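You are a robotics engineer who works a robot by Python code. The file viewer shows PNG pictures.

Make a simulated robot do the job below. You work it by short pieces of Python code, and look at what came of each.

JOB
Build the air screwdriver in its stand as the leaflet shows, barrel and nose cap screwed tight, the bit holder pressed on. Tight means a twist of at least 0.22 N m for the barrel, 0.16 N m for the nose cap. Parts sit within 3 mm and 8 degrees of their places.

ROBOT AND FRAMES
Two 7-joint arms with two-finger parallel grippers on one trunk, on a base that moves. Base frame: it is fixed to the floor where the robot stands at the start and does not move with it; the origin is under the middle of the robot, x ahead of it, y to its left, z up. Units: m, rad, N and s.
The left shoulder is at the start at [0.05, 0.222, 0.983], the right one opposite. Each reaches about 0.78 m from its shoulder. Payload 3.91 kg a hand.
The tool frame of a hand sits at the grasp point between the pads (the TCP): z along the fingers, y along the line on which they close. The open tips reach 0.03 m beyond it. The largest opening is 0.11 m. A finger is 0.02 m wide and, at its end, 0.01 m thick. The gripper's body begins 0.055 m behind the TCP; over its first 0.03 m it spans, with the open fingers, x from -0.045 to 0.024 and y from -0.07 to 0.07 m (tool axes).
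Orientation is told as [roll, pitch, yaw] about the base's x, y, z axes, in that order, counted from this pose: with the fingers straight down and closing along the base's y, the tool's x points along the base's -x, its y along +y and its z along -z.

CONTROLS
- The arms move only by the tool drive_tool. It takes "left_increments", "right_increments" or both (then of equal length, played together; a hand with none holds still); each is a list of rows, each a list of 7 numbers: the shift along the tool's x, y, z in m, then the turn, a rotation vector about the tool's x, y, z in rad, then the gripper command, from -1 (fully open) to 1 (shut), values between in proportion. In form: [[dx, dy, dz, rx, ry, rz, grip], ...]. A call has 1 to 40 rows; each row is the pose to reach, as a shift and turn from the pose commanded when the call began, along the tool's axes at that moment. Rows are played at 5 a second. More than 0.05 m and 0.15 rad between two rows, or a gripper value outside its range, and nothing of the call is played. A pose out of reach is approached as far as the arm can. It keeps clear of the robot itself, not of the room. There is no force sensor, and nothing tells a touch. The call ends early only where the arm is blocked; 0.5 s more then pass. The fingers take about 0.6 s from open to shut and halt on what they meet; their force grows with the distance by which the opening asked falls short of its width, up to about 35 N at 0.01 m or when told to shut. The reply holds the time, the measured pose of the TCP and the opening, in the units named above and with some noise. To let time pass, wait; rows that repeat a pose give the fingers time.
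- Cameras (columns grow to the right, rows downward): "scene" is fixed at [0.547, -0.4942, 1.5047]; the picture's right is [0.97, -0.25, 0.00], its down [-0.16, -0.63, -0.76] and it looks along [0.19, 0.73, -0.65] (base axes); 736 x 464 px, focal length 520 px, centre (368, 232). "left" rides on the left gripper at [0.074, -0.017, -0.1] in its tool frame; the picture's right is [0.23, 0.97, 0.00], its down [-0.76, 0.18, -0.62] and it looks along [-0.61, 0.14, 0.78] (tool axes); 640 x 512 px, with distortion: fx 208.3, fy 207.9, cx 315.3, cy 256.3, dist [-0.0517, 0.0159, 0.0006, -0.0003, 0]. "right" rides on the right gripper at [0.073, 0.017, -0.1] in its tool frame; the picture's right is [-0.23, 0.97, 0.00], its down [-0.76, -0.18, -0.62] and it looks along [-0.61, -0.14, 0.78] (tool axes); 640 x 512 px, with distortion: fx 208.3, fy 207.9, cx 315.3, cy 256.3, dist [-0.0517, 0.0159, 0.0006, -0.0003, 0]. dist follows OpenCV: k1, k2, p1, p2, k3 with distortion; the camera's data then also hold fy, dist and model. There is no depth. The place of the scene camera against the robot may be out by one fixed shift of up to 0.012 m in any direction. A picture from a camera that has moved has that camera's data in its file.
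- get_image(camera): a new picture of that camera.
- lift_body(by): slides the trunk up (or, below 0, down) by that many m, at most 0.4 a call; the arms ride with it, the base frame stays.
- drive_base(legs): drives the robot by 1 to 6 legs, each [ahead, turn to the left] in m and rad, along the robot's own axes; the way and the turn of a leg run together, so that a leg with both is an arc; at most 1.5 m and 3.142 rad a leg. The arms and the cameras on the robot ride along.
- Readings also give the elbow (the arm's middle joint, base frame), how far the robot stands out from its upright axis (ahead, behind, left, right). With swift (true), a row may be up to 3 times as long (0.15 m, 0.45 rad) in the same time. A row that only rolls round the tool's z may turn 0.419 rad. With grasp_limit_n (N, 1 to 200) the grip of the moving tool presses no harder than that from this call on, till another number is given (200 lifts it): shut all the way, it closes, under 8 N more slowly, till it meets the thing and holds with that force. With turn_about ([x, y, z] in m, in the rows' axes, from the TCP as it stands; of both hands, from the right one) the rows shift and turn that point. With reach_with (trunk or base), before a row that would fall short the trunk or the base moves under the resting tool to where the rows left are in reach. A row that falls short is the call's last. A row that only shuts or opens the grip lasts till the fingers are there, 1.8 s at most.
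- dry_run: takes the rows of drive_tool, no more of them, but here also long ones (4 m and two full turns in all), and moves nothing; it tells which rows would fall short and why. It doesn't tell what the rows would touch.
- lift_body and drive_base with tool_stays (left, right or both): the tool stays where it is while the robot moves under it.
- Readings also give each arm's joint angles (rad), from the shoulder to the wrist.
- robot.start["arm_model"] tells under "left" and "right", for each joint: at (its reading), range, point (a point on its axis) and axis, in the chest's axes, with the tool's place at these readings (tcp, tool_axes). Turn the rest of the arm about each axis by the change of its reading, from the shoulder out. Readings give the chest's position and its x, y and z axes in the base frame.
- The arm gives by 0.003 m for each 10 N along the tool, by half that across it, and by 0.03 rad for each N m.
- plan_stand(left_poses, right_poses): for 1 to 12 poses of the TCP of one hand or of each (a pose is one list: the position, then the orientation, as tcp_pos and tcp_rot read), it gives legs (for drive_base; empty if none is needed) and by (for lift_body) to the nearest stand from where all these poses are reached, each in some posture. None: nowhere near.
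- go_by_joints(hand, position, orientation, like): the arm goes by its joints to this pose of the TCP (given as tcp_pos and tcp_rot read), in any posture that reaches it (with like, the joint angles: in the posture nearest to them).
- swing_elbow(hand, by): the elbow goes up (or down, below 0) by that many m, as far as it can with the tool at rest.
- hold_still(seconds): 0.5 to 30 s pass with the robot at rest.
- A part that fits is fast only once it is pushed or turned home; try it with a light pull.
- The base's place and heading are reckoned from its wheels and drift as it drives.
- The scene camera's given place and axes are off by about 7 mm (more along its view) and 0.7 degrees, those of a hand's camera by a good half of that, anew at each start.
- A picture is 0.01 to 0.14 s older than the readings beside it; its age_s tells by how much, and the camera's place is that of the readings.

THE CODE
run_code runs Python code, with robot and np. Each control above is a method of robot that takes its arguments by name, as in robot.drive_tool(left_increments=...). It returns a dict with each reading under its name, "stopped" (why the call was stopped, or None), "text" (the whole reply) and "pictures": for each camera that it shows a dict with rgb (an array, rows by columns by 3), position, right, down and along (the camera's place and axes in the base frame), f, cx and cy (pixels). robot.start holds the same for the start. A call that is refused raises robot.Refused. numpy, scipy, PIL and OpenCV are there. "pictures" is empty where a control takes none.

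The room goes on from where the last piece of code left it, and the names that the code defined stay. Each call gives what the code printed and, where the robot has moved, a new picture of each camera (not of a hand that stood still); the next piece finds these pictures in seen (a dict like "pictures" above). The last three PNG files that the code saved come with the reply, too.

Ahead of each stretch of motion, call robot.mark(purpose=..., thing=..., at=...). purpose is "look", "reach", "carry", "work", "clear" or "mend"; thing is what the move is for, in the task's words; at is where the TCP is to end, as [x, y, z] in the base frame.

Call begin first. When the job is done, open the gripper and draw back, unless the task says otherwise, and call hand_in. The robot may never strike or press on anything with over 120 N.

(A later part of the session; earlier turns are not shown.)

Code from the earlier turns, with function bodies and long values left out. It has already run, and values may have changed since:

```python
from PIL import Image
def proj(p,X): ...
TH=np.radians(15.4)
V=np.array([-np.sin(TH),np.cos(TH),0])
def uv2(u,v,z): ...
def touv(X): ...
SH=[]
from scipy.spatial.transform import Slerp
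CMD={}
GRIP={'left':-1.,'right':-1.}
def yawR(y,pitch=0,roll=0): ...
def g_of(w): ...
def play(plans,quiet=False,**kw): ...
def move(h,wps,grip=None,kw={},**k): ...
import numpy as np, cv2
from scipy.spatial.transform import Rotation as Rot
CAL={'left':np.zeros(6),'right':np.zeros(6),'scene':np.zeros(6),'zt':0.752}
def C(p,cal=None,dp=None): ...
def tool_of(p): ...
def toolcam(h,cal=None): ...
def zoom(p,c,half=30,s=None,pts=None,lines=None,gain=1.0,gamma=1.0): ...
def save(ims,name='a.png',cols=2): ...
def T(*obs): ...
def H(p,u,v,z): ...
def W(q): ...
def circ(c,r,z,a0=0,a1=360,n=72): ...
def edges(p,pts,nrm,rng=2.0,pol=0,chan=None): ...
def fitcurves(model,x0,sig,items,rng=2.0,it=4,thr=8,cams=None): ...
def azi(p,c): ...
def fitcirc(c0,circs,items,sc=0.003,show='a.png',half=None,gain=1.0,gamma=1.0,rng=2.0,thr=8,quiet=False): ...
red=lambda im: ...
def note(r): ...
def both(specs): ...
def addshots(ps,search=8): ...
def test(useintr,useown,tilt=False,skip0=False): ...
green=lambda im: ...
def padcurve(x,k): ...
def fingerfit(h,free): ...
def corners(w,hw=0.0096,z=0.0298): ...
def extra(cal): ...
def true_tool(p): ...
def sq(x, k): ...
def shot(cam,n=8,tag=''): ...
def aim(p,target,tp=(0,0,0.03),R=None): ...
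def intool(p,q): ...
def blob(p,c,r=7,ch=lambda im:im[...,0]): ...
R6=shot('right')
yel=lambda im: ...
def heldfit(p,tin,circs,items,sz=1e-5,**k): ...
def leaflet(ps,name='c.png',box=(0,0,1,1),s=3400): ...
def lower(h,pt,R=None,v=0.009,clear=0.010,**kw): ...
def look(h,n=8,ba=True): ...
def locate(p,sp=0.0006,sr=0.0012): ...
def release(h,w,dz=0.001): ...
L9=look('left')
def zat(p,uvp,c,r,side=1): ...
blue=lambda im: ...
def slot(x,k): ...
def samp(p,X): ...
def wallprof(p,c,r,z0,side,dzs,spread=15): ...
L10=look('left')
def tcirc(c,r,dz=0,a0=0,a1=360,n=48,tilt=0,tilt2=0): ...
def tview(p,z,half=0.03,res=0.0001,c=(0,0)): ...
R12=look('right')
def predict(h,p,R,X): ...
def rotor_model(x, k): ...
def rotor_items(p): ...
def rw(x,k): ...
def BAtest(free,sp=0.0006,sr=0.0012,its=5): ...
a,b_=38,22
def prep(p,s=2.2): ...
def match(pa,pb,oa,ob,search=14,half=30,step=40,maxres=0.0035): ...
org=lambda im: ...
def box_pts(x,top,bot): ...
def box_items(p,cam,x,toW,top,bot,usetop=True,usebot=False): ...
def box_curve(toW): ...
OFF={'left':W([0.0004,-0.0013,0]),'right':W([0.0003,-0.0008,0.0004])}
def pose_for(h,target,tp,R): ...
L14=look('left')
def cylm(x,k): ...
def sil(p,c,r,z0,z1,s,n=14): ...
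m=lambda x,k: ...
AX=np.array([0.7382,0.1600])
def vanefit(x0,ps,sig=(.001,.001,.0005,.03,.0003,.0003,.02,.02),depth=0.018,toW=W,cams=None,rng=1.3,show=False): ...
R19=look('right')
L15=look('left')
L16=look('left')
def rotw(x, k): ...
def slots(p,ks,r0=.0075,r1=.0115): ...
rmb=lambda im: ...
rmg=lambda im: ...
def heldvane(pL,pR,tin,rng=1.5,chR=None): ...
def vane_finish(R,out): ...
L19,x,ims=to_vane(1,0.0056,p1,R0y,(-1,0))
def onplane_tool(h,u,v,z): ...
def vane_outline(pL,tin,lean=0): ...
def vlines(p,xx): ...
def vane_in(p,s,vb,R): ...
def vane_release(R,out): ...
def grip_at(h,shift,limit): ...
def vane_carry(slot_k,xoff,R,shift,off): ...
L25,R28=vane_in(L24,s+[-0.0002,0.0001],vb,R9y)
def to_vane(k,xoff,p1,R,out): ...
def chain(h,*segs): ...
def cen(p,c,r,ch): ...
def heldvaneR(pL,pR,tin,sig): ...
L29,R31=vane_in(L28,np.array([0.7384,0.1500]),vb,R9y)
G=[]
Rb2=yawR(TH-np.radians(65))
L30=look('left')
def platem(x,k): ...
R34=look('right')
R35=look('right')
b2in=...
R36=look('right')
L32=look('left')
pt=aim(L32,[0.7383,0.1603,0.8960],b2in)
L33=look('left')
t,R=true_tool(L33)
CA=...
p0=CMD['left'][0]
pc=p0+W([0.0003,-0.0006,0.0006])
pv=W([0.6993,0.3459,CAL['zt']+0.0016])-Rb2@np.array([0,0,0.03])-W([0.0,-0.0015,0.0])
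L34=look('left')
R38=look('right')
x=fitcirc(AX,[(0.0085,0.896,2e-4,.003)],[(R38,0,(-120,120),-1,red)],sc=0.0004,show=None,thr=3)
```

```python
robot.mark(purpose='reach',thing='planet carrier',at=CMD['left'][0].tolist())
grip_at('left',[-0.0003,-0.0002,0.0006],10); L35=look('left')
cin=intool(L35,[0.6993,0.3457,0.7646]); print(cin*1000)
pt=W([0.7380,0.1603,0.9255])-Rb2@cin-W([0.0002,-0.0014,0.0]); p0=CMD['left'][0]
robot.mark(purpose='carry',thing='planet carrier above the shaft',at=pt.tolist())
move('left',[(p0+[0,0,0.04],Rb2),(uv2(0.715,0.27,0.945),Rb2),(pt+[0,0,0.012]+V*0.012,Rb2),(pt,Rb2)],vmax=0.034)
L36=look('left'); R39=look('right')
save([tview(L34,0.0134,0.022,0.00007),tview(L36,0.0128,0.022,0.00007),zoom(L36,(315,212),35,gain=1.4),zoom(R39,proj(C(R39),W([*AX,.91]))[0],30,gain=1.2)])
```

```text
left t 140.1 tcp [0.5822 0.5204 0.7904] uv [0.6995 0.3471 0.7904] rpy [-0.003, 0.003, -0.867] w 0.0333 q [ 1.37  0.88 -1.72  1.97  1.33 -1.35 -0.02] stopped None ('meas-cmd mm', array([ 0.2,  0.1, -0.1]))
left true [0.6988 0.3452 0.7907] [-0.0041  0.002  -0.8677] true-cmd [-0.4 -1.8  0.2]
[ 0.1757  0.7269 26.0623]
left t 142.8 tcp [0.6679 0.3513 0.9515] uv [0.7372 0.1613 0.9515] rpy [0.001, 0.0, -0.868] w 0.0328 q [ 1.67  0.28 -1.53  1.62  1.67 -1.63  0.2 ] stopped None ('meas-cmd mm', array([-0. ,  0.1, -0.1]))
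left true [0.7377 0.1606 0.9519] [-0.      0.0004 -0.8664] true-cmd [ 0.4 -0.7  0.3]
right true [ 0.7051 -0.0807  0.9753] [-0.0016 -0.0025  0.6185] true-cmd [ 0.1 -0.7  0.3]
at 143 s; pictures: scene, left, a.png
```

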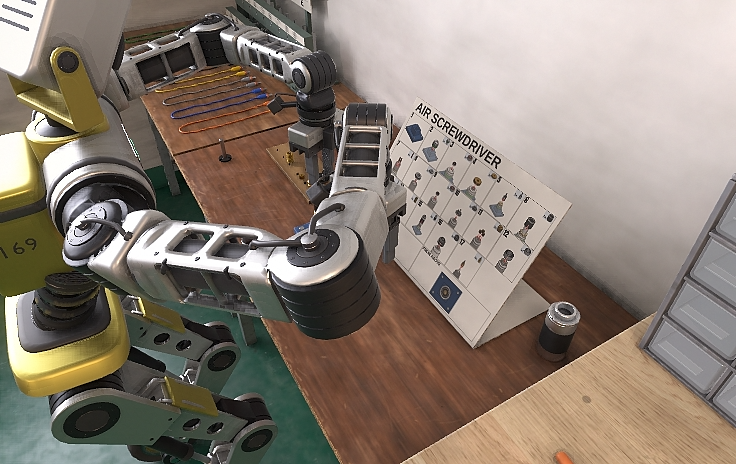

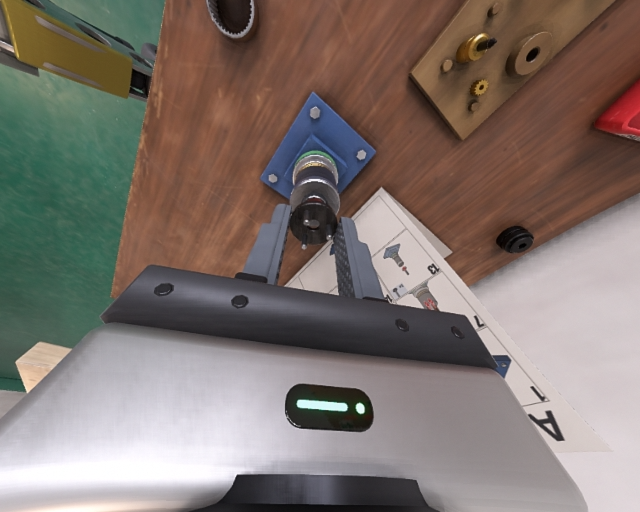

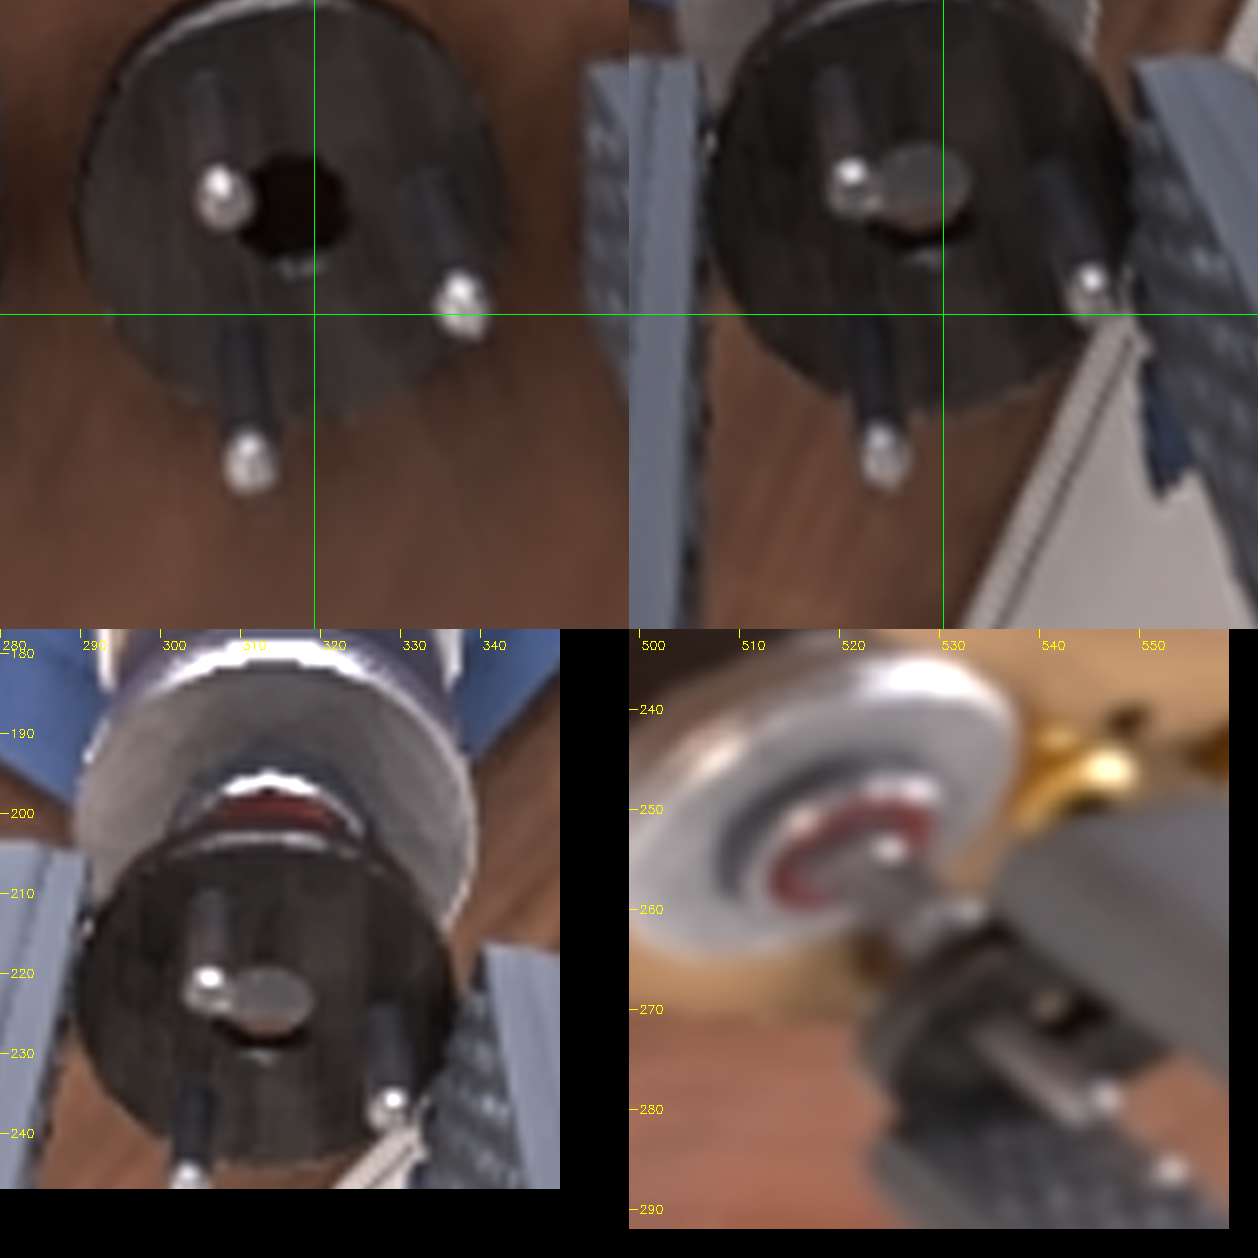

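```python
cin=np.array([-0.0001,0,0.0262])
x=fitcirc(AX,[(0.0212,0.8911,2e-4,.0004),(0.0084,0.8963,2e-4,.0005)],[(R38,0,(120,230),0),(R38,0,(-130,-95),0),(L36,0,(50,85),0),(L36,0,(-85,-50),0),(R38,1,(-120,120),-1,red),(L36,1,(-35,35),-1,red)],thr=4,show='b.png')
x0=fitcirc(AX,[(0.0212,0.8911,2e-4,.0004)],[(R36,0,(120,230),0),(R36,0,(-130,-95),0),(L32,0,(50,85),0),(L32,0,(-85,-50),0)],thr=4,show=None)
for p in (R36,R38): c=cen(p,(530,261.5),5,lambda im:np.clip(im[...,2]-110,0,None)); print(c,H(p,*c,0.9097))
t,R=true_tool(L36); print('carrier',touv(t+R@cin))
```

```text
centre [0.7379 0.1607] sd [0.07 0.09] | dia,z [(np.float64(42.55), np.float64(0.8911), np.float64(0.11)), (np.float64(16.7), np.float64(0.8962), np.float64(0.17))] [(0.17, 39), (0.19, 48), (0.45, 48), (0.09, 48), (0.28, 48), (0.25, 48)]
centre [0.7385 0.1604] sd [0.11 0.15] | dia,z [(np.float64(42.31), np.float64(0.891), np.float64(0.11))] [(0.08, 38), (0.1, 48), (0.27, 48), (0.12, 48)]
[530.5406 261.407 ] [0.7372 0.1609 0.9097]
[530.5515 261.2653] [0.7372 0.1611 0.9097]
carrier [0.7377 0.1605 0.9257]
at 143 s; pictures: b.png
```

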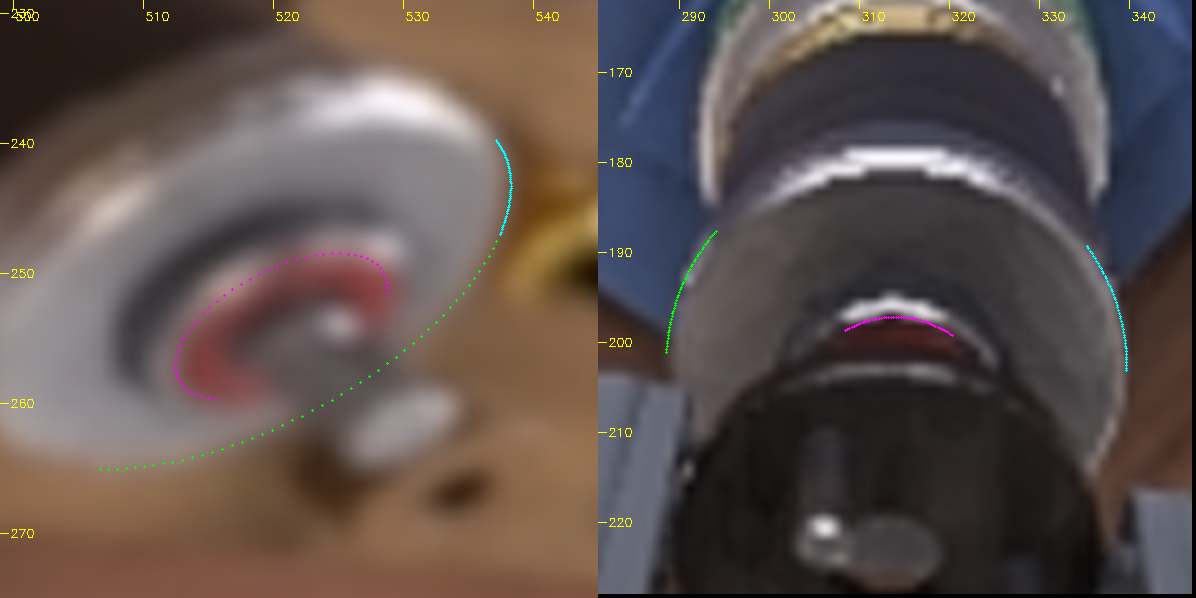

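```python
pt=W([0.7382,0.1603,0.9002])-Rb2@cin-W([0.0001,-0.0009,0.0003])
robot.mark(purpose='carry',thing='planet carrier onto the bearing',at=pt.tolist())
move('left',[(np.r_[pt[:2],CMD['left'][0][2]-0.005],Rb2),(pt,Rb2)],vmax=0.005)
L37=look('left'); t,R=true_tool(L37); print('carrier',touv(t+R@cin))
save([tview(L37,0.0128,0.022,0.00007),zoom(L37,(315,218),35,gain=1.5)])
```

```text
left t 144.5 tcp [0.6691 0.3514 0.9273] uv [0.7384 0.1611 0.9273] rpy [-0.001, -0.002, -0.868] w 0.0328 q [ 1.62  0.28 -1.56  1.63  1.62 -1.59  0.2 ] stopped None ('meas-cmd mm', array([ 0.4, -0.1,  1.2]))
left true [0.7382 0.16   0.9277] [-0.0004 -0.0018 -0.8671] true-cmd [ 0.1 -1.3  1.6]
carrier [0.7382 0.1599 0.9015]
at 145 s; pictures: scene, left, a.png
```

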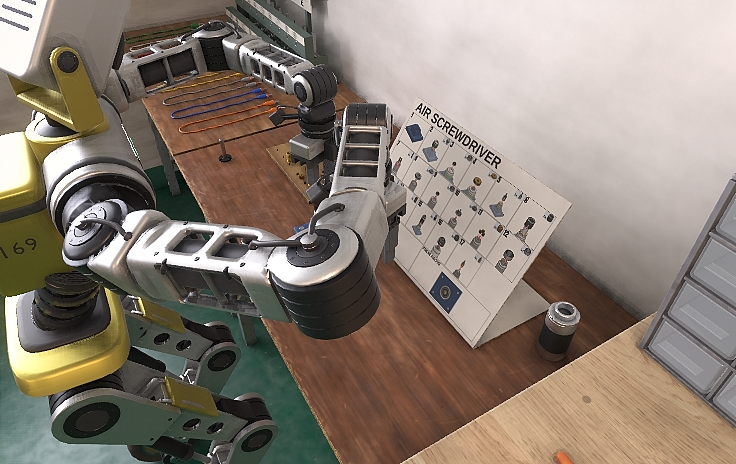

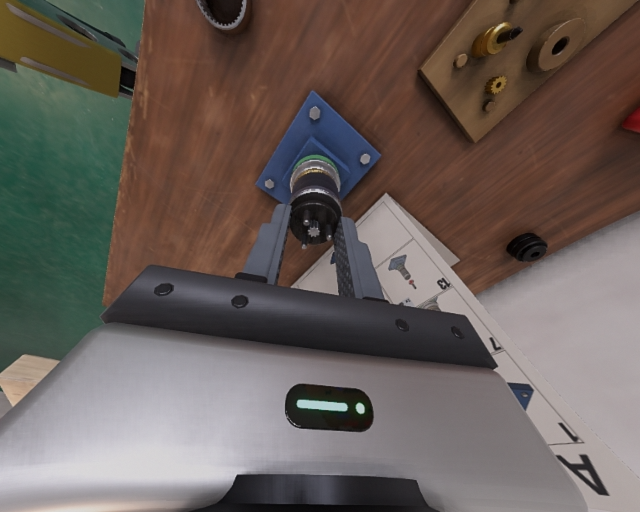

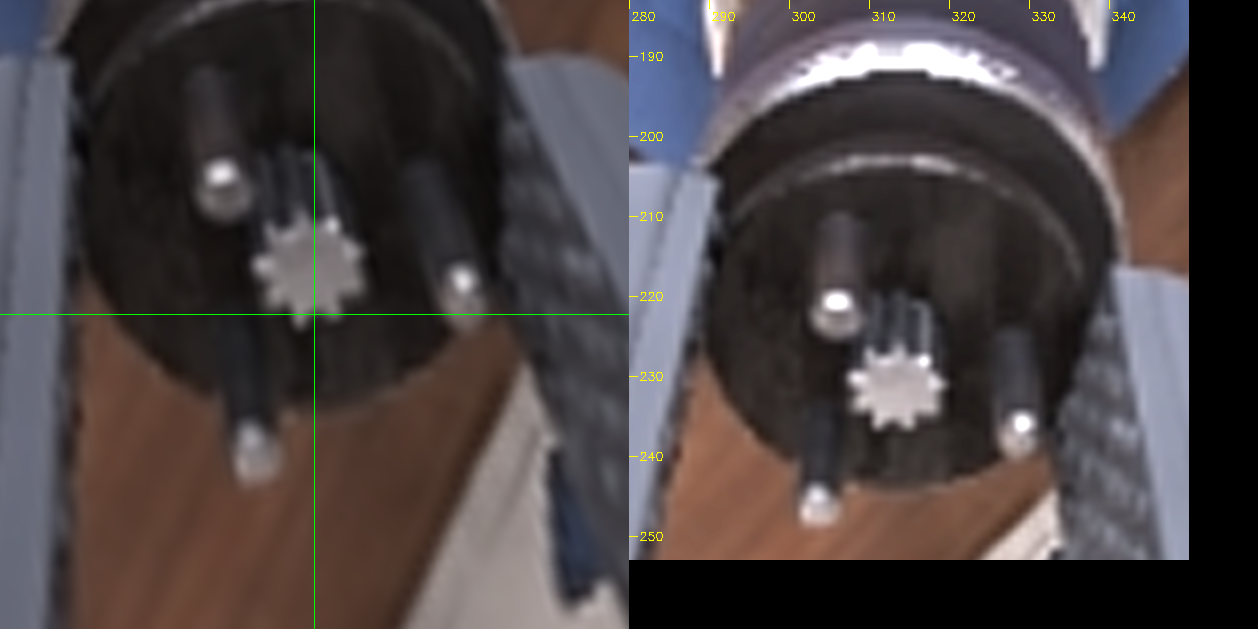

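```python
GZ=0.7790
def pins_from(p,guess,z=0.9145,r=4):
    return [cen(p,g,r,lambda im:np.clip(im.mean(2)-70,0,60)) for g in guess]
PIN=np.array([H(L37,*c,0.9145) for c in pins_from(L37,[(328.7,237),(305.8,222),(303.5,245.5)])]); print(PIN,PIN.mean(0),np.degrees(np.arctan2(*(PIN-PIN.mean(0))[:,1::-1].T)),np.linalg.norm((PIN-PIN.mean(0))[:,:2],axis=1))
def gear_fit(p,c,z,sz=1e-5):
    x=fitcirc(c,[(0.0022,z,1e-4,sz)],[(p,0,'all',1)],thr=6,show=None,quiet=True,rng=2); return np.array([x[0],x[1],x[3]])
GP=[]
for g,ps in zip(G,((L9,L14,L15,L19,L32),(L9,L10,L14,L15,L19),(L9,L10,L14,L15,L19))):
    x=fitcirc(g,[(0.0022,GZ,3e-4,.002)],[(p,0,'all',1) for p in ps],thr=6,show=None); GP.append(x[[0,1,3]])
def to_gear(k,dl,xoff,lift,w0):
    p0,Rp=CMD['left']; R=yawR(TH+np.radians(dl))
    robot.mark(purpose='clear',thing='the placed part',at=(p0+[0,0,lift]).tolist())
    play({'left':[(p0+[0,0,0.0005],Rp,g_of(w0)),(p0+[0,0,0.0012],Rp,g_of(w0))]},quiet=True)
    pv=W([GP[k][0],GP[k][1],GZ-0.0045])-R@np.array([xoff,0,0.03])-W([-0.0002,-0.0015,0.0001]); Rm=Slerp([0,1],Rot.from_matrix([Rp,R]))
    robot.mark(purpose='reach',thing='planet gear',at=pv.tolist())
    mid=0.5*(p0+pv); mid[2]=0.945
    play({'left':chain('left',dict(wps=[(p0+[0,0,lift],Rp)],vmax=0.014,ease=False),dict(wps=[(mid,Rm(0.5).as_matrix()),(pv+[0,0,0.07]+0.06*(mid-pv)*[1,1,0],R),(pv+[0,0,0.024],R)],grip=g_of(0.022),gfrac=(0.3,0.33),vmax=0.04),dict(wps=[(pv,R)],vmax=0.011))})
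    p=look('left'); g=gear_fit(p,GP[k],GZ); gi=intool(p,g); print('gear in tool',gi*1000); return p,gi,R
L38,gi,Rg=to_gear(1,-90,0.0025,0.028,0.046)
R40=look('right')
save([zoom(L38,(315,218),25,gain=1.3),zoom(R40,proj(C(R40),W([*AX,.905]))[0],25,gain=1.4)])
```

```text
[[0.747  0.1657 0.9145]
 [0.7282 0.1659 0.9145]
 [0.7387 0.1489 0.9145]] [0.738  0.1602 0.9145] [ 31.4894 149.5858 -86.2759] [0.0106 0.0113 0.0113]
centre [0.8229 0.3318] sd [0.07 0.08] | dia,z [(np.float64(4.35), np.float64(0.7796), np.float64(0.12))] [(0.07, 48), (0.04, 48), (0.13, 48), (0.08, 48), (0.08, 48)]
centre [0.7834 0.3891] sd [0.04 0.06] | dia,z [(np.float64(4.46), np.float64(0.7792), np.float64(0.18))] [(0.12, 48), (0.06, 48), (0.08, 48), (0.04, 48), (0.06, 48)]
centre [0.8111 0.4174] sd [0.05 0.05] | dia,z [(np.float64(4.42), np.float64(0.7792), np.float64(0.19))] [(0.13, 48), (0.07, 48), (0.09, 48), (0.03, 48), (0.04, 48)]
left t 149.1 tcp [0.6525 0.5824 0.8041] uv [0.7837 0.3882 0.8041] rpy [-0.003, -0.002, -1.304] w 0.0222 q [ 1.37  0.82 -1.63  1.61  1.43 -1.38 -0.78] stopped None ('meas-cmd mm', array([ 0.1,  0.1, -0.3]))
left true [0.7833 0.3873 0.8045] [-0.0025 -0.0017 -1.304 ] true-cmd [-0.3 -0.8  0.1]
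gear in tool [ 1.5842  0.2725 25.4945]
right true [ 0.7051 -0.0807  0.9753] [-0.0015 -0.0025  0.6185] true-cmd [ 0.1 -0.7  0.3]
at 149 s; pictures: scene, left, a.png
```

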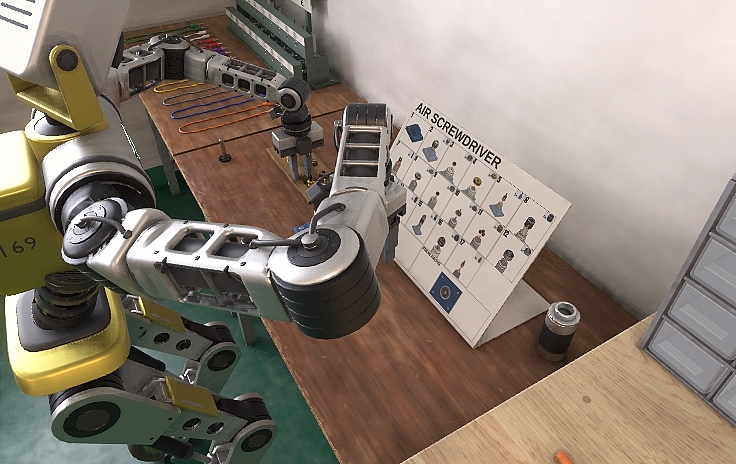

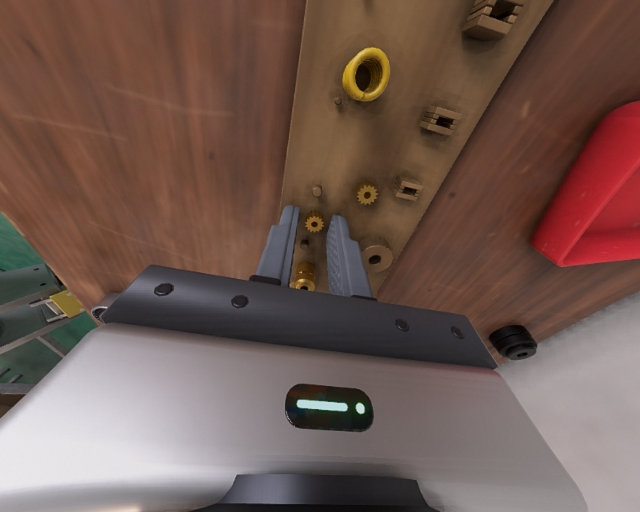

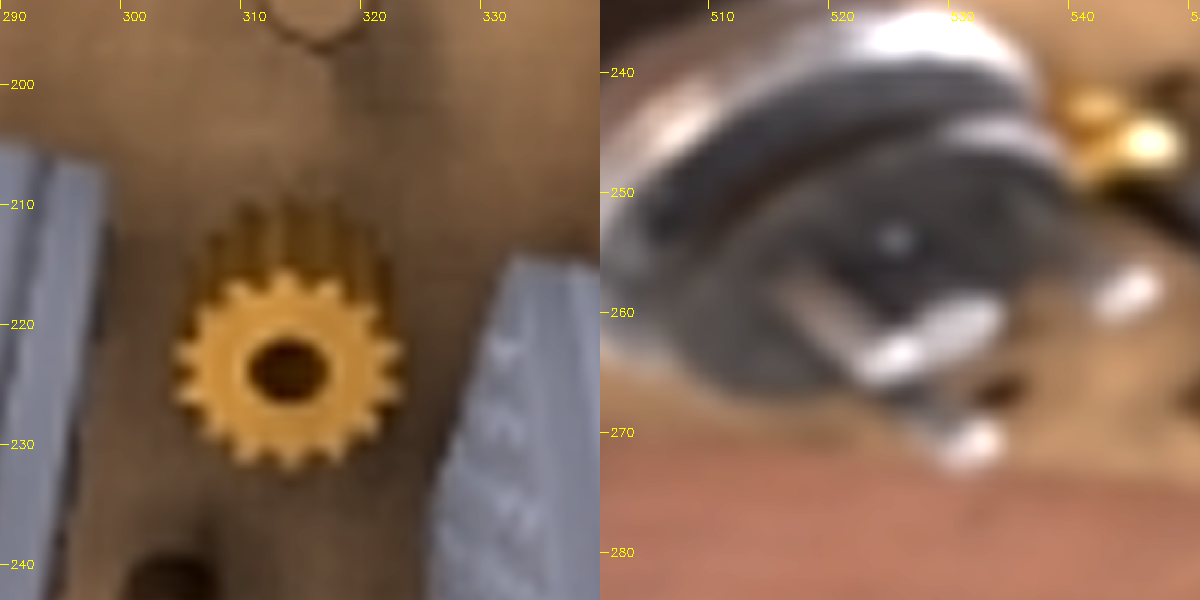

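```python
import inspect
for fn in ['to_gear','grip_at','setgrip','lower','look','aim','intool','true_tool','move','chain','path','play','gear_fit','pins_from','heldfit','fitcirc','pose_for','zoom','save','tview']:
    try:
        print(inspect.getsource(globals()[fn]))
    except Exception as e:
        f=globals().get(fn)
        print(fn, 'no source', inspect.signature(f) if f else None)
print(CMD, GRIP)
print(gi, PIN)
```

```text
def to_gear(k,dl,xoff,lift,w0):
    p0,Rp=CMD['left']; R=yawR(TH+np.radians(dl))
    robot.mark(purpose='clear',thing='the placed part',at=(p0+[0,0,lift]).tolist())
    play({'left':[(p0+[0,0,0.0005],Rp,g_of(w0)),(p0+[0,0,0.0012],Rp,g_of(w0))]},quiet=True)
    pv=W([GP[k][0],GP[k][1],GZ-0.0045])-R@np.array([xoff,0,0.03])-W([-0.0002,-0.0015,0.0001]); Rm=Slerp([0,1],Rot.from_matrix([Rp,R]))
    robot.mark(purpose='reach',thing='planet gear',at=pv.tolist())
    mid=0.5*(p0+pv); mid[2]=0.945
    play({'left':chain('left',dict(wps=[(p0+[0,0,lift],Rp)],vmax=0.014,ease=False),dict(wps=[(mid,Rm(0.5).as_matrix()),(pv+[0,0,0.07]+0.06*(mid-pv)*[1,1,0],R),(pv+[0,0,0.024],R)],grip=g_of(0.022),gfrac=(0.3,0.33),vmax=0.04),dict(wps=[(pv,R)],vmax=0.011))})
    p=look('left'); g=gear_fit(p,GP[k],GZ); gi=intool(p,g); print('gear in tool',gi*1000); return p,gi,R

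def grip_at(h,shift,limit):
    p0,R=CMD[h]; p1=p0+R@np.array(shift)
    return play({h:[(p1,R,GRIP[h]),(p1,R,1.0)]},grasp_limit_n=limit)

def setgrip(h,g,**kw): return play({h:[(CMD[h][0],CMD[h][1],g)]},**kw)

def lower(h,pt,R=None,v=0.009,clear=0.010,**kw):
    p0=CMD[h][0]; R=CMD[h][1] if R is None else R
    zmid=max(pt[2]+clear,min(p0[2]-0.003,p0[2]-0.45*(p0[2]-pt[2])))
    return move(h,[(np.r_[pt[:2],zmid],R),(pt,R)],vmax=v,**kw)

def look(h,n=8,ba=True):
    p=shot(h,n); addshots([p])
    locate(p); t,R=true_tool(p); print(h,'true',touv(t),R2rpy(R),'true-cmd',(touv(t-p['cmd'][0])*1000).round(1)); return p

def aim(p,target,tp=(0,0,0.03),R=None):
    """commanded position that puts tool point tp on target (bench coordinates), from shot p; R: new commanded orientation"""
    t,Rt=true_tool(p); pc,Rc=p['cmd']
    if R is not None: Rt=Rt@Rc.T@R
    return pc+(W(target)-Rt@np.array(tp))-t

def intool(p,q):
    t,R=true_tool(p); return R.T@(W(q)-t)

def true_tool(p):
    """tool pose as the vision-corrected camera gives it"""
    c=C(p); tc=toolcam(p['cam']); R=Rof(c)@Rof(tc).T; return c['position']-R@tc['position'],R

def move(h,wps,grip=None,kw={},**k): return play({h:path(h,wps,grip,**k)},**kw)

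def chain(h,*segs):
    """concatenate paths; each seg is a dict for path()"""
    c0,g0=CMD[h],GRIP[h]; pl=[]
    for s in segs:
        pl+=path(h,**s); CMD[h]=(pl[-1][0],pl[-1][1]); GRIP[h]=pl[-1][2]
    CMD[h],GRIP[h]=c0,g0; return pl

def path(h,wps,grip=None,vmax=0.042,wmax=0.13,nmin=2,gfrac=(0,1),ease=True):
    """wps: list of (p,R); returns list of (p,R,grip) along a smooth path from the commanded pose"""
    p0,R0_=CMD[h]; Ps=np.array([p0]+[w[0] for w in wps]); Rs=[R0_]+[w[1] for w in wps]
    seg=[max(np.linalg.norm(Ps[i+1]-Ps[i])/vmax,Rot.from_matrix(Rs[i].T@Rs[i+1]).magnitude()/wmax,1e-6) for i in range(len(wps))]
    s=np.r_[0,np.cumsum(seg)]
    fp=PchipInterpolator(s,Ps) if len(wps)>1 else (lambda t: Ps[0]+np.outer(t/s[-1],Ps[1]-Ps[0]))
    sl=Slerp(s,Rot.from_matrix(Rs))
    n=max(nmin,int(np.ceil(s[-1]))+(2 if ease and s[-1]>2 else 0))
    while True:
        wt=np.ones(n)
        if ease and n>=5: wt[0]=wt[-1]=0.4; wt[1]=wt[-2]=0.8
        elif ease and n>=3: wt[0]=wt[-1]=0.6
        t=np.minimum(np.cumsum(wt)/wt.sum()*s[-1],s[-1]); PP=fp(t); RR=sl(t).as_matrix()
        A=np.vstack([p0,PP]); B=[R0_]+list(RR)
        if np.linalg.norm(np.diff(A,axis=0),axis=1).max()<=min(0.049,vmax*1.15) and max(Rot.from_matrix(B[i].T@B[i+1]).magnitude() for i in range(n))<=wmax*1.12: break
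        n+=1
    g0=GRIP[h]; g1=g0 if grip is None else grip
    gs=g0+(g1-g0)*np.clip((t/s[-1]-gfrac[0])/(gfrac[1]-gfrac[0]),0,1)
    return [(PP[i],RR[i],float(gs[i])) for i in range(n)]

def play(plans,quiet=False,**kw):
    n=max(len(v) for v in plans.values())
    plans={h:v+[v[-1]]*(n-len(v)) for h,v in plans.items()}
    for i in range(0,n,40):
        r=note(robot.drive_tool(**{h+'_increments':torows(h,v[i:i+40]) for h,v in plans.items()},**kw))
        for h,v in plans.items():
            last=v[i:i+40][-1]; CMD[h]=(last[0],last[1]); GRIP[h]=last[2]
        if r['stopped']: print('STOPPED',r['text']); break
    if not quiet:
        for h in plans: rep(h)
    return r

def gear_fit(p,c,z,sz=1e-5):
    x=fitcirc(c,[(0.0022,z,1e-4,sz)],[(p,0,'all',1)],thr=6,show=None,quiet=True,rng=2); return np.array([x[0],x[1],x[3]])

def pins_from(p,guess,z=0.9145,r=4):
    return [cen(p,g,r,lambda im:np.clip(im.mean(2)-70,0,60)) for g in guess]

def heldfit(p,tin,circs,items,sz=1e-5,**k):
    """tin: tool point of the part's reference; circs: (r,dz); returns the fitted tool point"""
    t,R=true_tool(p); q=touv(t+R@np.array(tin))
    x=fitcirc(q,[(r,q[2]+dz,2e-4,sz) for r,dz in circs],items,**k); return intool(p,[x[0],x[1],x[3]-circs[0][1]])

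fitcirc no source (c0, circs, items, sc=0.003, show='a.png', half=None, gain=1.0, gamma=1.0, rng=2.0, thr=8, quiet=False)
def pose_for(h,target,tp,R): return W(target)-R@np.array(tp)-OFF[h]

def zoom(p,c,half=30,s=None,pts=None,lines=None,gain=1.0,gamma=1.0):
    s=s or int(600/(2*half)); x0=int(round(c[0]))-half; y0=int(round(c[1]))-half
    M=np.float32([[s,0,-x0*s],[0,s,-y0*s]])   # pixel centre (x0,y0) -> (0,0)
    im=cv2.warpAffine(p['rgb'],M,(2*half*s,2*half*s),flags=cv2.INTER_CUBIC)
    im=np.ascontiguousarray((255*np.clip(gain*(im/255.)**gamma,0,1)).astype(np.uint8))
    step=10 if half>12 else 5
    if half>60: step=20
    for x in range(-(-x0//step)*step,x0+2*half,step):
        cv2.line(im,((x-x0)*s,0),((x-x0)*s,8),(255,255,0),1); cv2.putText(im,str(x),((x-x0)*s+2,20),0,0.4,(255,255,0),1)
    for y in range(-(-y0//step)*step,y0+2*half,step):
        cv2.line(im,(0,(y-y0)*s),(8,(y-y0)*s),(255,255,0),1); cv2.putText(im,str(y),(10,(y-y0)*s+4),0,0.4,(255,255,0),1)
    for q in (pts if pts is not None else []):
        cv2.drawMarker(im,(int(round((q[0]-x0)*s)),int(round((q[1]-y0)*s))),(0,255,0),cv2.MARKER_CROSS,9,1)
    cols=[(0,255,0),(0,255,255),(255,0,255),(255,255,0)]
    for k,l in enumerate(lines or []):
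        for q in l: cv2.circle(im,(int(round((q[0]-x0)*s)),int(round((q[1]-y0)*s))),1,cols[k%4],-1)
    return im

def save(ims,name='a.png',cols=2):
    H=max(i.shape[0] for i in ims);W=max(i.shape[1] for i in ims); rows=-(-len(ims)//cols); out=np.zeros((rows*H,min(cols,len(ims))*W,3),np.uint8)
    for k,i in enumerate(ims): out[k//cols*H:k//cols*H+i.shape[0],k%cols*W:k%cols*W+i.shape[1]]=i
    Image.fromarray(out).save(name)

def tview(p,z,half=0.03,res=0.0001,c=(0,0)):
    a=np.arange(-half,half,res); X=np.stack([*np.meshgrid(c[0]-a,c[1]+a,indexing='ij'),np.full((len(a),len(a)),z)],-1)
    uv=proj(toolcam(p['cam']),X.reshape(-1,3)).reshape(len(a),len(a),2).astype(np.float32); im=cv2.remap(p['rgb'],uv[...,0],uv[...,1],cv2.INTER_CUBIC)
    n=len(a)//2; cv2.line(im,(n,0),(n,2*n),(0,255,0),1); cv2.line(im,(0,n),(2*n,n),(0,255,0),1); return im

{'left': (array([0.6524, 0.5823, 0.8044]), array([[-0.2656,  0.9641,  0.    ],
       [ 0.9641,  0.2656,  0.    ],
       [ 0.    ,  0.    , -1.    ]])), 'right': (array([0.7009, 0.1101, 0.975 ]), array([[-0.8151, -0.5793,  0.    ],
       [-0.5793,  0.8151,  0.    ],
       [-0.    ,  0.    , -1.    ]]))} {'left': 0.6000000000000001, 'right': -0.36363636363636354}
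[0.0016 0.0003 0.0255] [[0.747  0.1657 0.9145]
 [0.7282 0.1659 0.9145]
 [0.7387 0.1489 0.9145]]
at 149 s; pictures: none, as the robot has not moved
```

```python
print(len(SH), [ (p['name']) for p in SH][-6:] if 'name' in SH[0] else SH[0].keys())
save([zoom(L38,proj(C(L38),W([[GP[1][0],GP[1][1],GZ]]))[0] if False else (315,300),half=100),zoom(R40,(520,255),half=50)],'a.png')
Image.fromarray(L38['rgb']).save('b.png')
print(OFF)
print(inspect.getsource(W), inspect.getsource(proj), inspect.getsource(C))
```

```text
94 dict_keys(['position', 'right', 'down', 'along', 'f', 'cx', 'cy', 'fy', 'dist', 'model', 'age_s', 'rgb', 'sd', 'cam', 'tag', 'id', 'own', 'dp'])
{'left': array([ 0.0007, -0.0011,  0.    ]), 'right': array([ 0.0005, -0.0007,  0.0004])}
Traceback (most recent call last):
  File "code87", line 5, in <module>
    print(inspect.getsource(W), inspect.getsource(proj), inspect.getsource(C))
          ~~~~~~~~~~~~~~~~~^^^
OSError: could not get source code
at 149 s; pictures: a.png, b.png
```

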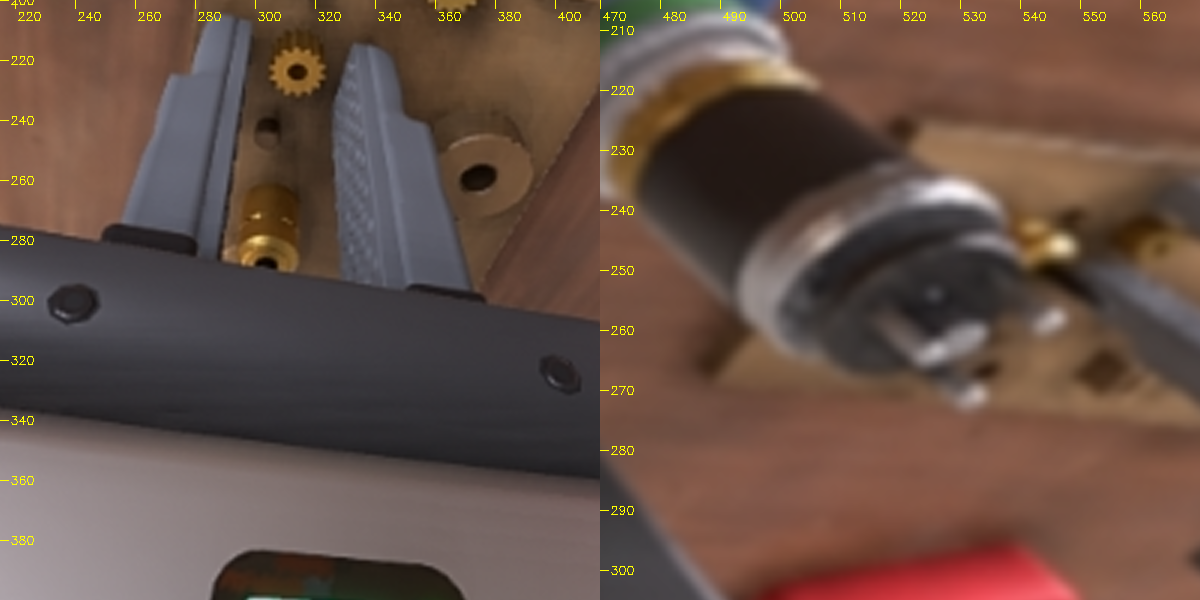

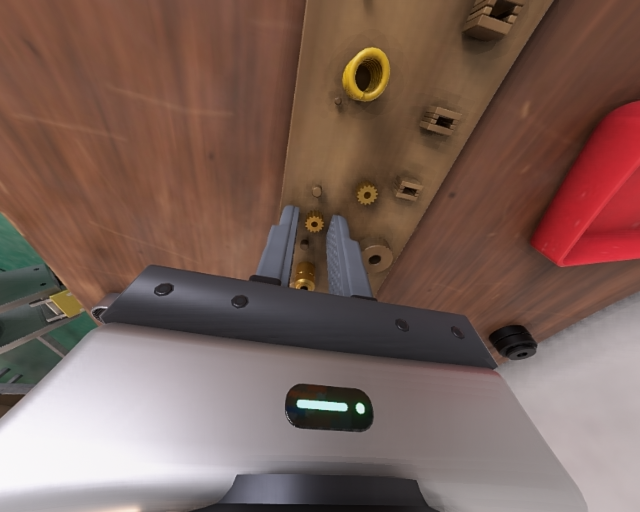

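```python
robot.mark(purpose='reach',thing='planet gear',at=CMD['left'][0].tolist())
r=grip_at('left',[0,0.0003,0],10)
p0,Rg=CMD['left']
PINS={270:np.array([0.7384,0.1493]),150:np.array([0.7288,0.1655]),30:np.array([0.7474,0.1655])}
tp=np.array([gi[0],0,gi[2]])
hov=pose_for('left',[PINS[270][0],PINS[270][1],0.9315],tp,Rg)
robot.mark(purpose='carry',thing='planet gear',at=(hov-[0,0,0.0205]).tolist())
mid=0.5*(p0+hov); mid[2]=hov[2]+0.005
pl=chain('left',dict(wps=[(p0+[0,0,0.012],Rg)],vmax=0.012,ease=False),dict(wps=[(p0+[0,0,0.07]+0.05*(hov-p0)*[1,1,0],Rg),(mid,Rg),(hov+[0,0,0.012]+0.08*(p0-hov)*[1,1,0],Rg),(hov,Rg)],vmax=0.038))
r=play({'left':pl})
L39=look('left'); R41=look('right')
t,Rt=true_tool(L39); g=touv(t+Rt@tp); print('gear expected',g)
save([zoom(L39,(315,225),half=40),zoom(R41,(535,262),half=40)],'a.png')
```

```text
left t 150.2 tcp [0.6537 0.5829 0.8035] uv [0.785  0.3884 0.8035] rpy [-0.003, -0.002, -1.304] w 0.0122 q [ 1.37  0.82 -1.63  1.61  1.43 -1.38 -0.78] stopped None ('meas-cmd mm', array([ 1. ,  0.6, -0.9]))
left t 153.2 tcp [0.6721 0.3392 0.9565] uv [0.738  0.1485 0.9565] rpy [-0.003, 0.0, -1.304] w 0.0122 q [ 1.64  0.23 -1.49  1.58  1.64 -1.67 -0.23] stopped None ('meas-cmd mm', array([ 0.2, -0.4, -0.5]))
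left true [0.7388 0.1483 0.9575] [-0.0022  0.0001 -1.3031] true-cmd [ 0.8 -0.7  0.5]
right true [ 0.7051 -0.0808  0.9752] [-0.0017 -0.0026  0.6186] true-cmd [ 0.1 -0.8  0.2]
gear expected [0.7387 0.1499 0.932 ]
at 153 s; pictures: scene, left, a.png
```

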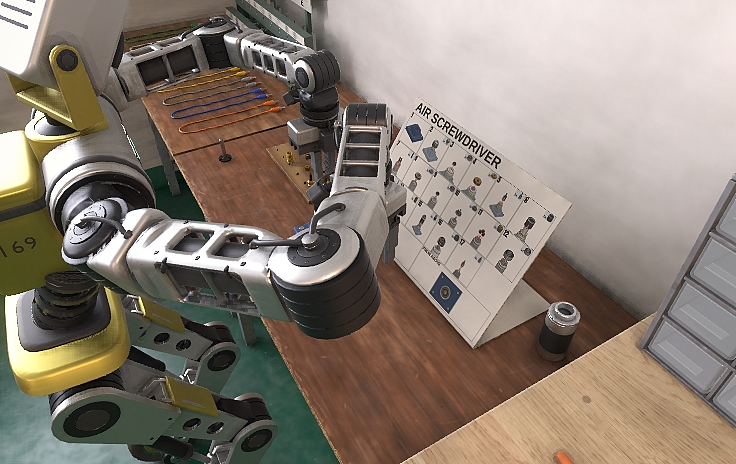

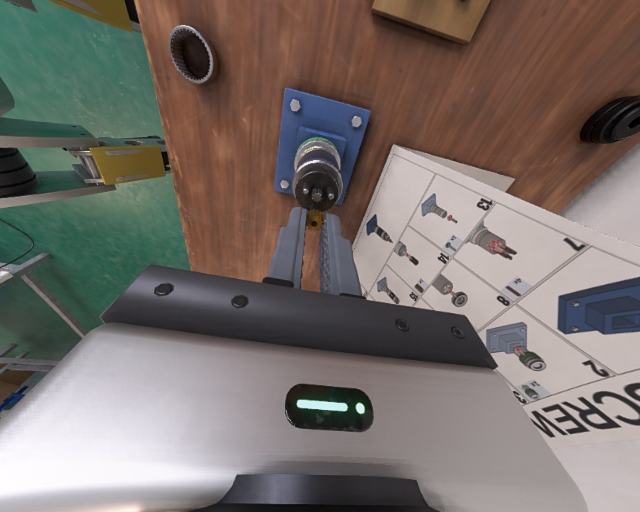

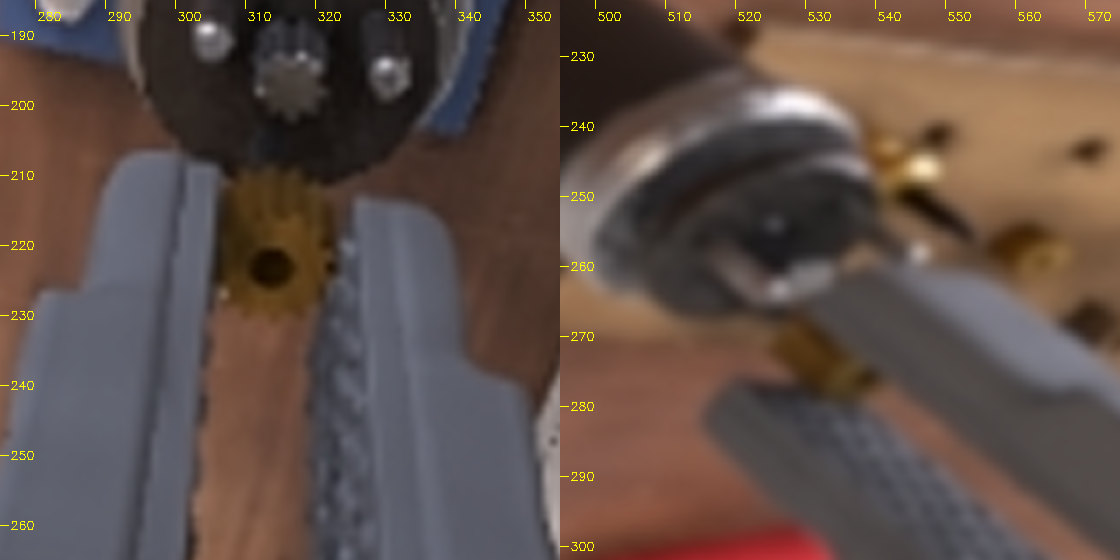

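```python
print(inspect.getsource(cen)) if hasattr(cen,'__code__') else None
a=pins_from(L39,[(303,190.5),(328.5,195.5)],r=3.5); print(a)
for z in (0.9135,0.9145,0.9155):
    q=[H(L39,*x,z) for x in a]; print(z,q,np.linalg.norm(np.array(q[0])-np.array(q[1]))/np.sqrt(3))
gq=gear_fit(L39,g,g[2]); print('gear',gq,intool(L39,gq)*1000)
save([zoom(L39,(315,205),half=25,gamma=0.6),zoom(R41,(530,258),half=25,gamma=0.7),zoom(R40,(528,258),half=25,gamma=0.7),zoom(L37,(315,215),half=30,gamma=0.6)],'a.png')
```

```text
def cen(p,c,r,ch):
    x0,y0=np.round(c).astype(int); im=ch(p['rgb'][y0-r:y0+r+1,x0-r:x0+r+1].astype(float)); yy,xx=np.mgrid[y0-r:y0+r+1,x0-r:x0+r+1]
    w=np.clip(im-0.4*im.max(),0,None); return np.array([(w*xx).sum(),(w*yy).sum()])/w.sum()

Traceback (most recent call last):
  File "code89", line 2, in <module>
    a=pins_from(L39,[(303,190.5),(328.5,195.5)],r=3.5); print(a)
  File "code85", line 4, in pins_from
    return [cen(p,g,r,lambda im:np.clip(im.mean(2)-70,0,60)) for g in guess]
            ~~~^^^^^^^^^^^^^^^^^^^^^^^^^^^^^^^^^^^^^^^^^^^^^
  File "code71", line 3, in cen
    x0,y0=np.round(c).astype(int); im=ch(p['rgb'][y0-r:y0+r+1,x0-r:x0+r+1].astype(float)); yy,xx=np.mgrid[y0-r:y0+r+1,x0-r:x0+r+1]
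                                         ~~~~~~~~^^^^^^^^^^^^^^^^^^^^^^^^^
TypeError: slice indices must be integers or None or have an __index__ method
at 153 s; pictures: none, as the robot has not moved
```

```python
a=pins_from(L39,[(303,190.5),(328.5,195.5)],r=4); print(a)
for z in (0.9135,0.9145,0.9155):
    q=[H(L39,*x,z) for x in a]; print(z,q,np.linalg.norm(np.array(q[0])-np.array(q[1]))/np.sqrt(3))
gq=gear_fit(L39,g,g[2]); print('gear',gq,intool(L39,gq)*1000)
save([zoom(L39,(315,205),half=25,gamma=0.6),zoom(R41,(530,258),half=25,gamma=0.7),zoom(R40,(528,258),half=25,gamma=0.7),zoom(L37,(315,215),half=30,gamma=0.6)],'a.png')
```

```text
[array([304.8663, 189.7735]), array([330.1786, 194.5997])]
0.9135 [array([0.7285, 0.1653, 0.9135]), array([0.7471, 0.1659, 0.9135])] 0.010744300814850605
0.9145 [array([0.7285, 0.1656, 0.9145]), array([0.7469, 0.1663, 0.9145])] 0.01063092971788763
0.9155 [array([0.7285, 0.166 , 0.9155]), array([0.7468, 0.1667, 0.9155])] 0.010573236653614308
gear [0.7387 0.1503 0.932 ] [ 2.0141  0.0037 25.4946]
at 153 s; pictures: a.png
```

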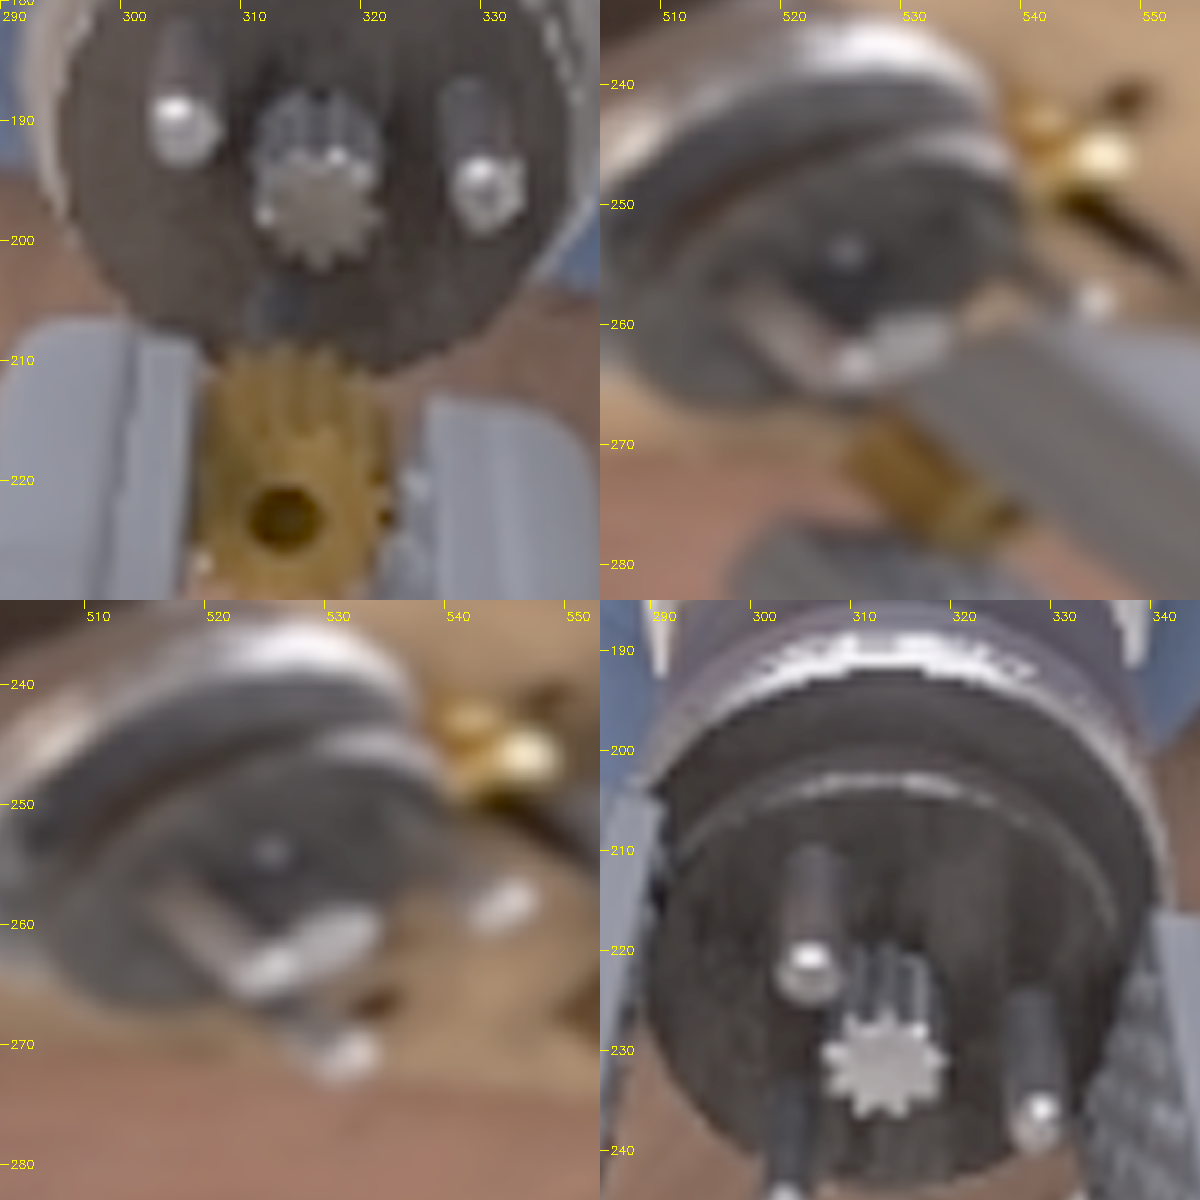

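```python
print('sun',H(L39,316.2,197.3,0.9097))
print('feet',H(L39,313.4,205.5,0.9015),H(L39,328.7,189.0,0.9015),H(L39,305.5,184.0,0.9015))
print('tips',T((L39,304.9,190.7),(R40,523.5,263.3),(L37,306,222.3)) , T((L39,330.6,195.5),(R40,544.8,258.4),(L37,328.5,237)))
print('tips',T((L39,330.6,195.5),(L37,306,222.3)) , T((L39,304.9,190.7),(L37,328.5,237)))
print(H(R40,531,271,0.9135),H(R40,544.8,258.4,0.9135),H(R40,523.5,263.3,0.9135))
print(H(L37,306,222.3,0.9135),H(L37,328.5,237,0.9135),H(L37,303.3,246.3,0.9135))
x=fitcirc([0.7382,0.16],[(0.0167,0.9015,2e-4,1e-5)],[(L39,0,'all',1)],show='a.png',gamma=0.6)
```

```text
sun [0.7381 0.16   0.9097]
feet [0.7382 0.1493 0.9015] [0.7466 0.1655 0.9015] [0.7284 0.1652 0.9015]
tips (array([0.7342, 0.1598, 0.9063]), [0.0056, 0.0083, 0.0028]) (array([0.7406, 0.1681, 0.9161]), [0.0066, 0.0117, 0.0052])
tips (array([0.7591, 0.1258, 0.8233]), [0.0053, 0.0053]) (array([0.7279, 0.1832, 0.9559]), [0.0019, 0.0019])
[0.7477 0.1672 0.9135] [0.729  0.1679 0.9135] [0.7382 0.1496 0.9135]
[0.7292 0.1646 0.9135] [0.7475 0.1649 0.9135] [0.7389 0.1483 0.9135]
centre [0.7381 0.1599] sd [0.07 0.08] | dia,z [(np.float64(33.09), np.float64(0.9015), np.float64(0.01))] [(0.28, 45)]
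at 153 s; pictures: a.png
```

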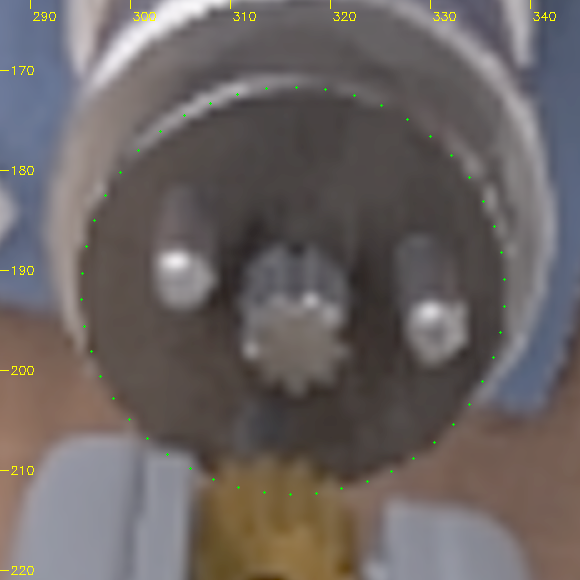

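```python
tp=np.array([0.0018,0,0.0255])
pt=aim(L39,[0.7383,0.1492,0.9112],tp)
print((touv(pt-CMD['left'][0])*1000))
robot.mark(purpose='carry',thing='planet gear',at=pt.tolist())
r=lower('left',pt,v=0.005,clear=0.015)
L40=look('left'); R42=look('right')
t,Rt=true_tool(L40); g=touv(t+Rt@tp); gq=gear_fit(L40,g,g[2]); print('gear',gq,intool(L40,gq)*1000)
save([zoom(L40,(315,215),half=30,gamma=0.7),zoom(R42,(528,258),half=30,gamma=0.8)],'a.png')
```

```text
[ -0.4428  -0.9165 -20.8293]
left t 154.9 tcp [0.6716 0.3384 0.9371] uv [0.7374 0.1479 0.9371] rpy [-0.003, -0.002, -1.304] w 0.0122 q [ 1.61  0.24 -1.53  1.6   1.62 -1.62 -0.22] stopped None ('meas-cmd mm', array([-0.1, -0.2,  0.9]))
left true [0.7381 0.1477 0.9365] [-0.0017 -0.0023 -1.3037] true-cmd [ 0.6 -0.4  0.3]
right true [ 0.705  -0.0807  0.9752] [-0.0013 -0.0023  0.6185] true-cmd [ 0.  -0.7  0.2]
gear [0.7391 0.1502 0.911 ] [ 2.6337  0.9717 25.4965]
at 155 s; pictures: scene, left, a.png
```

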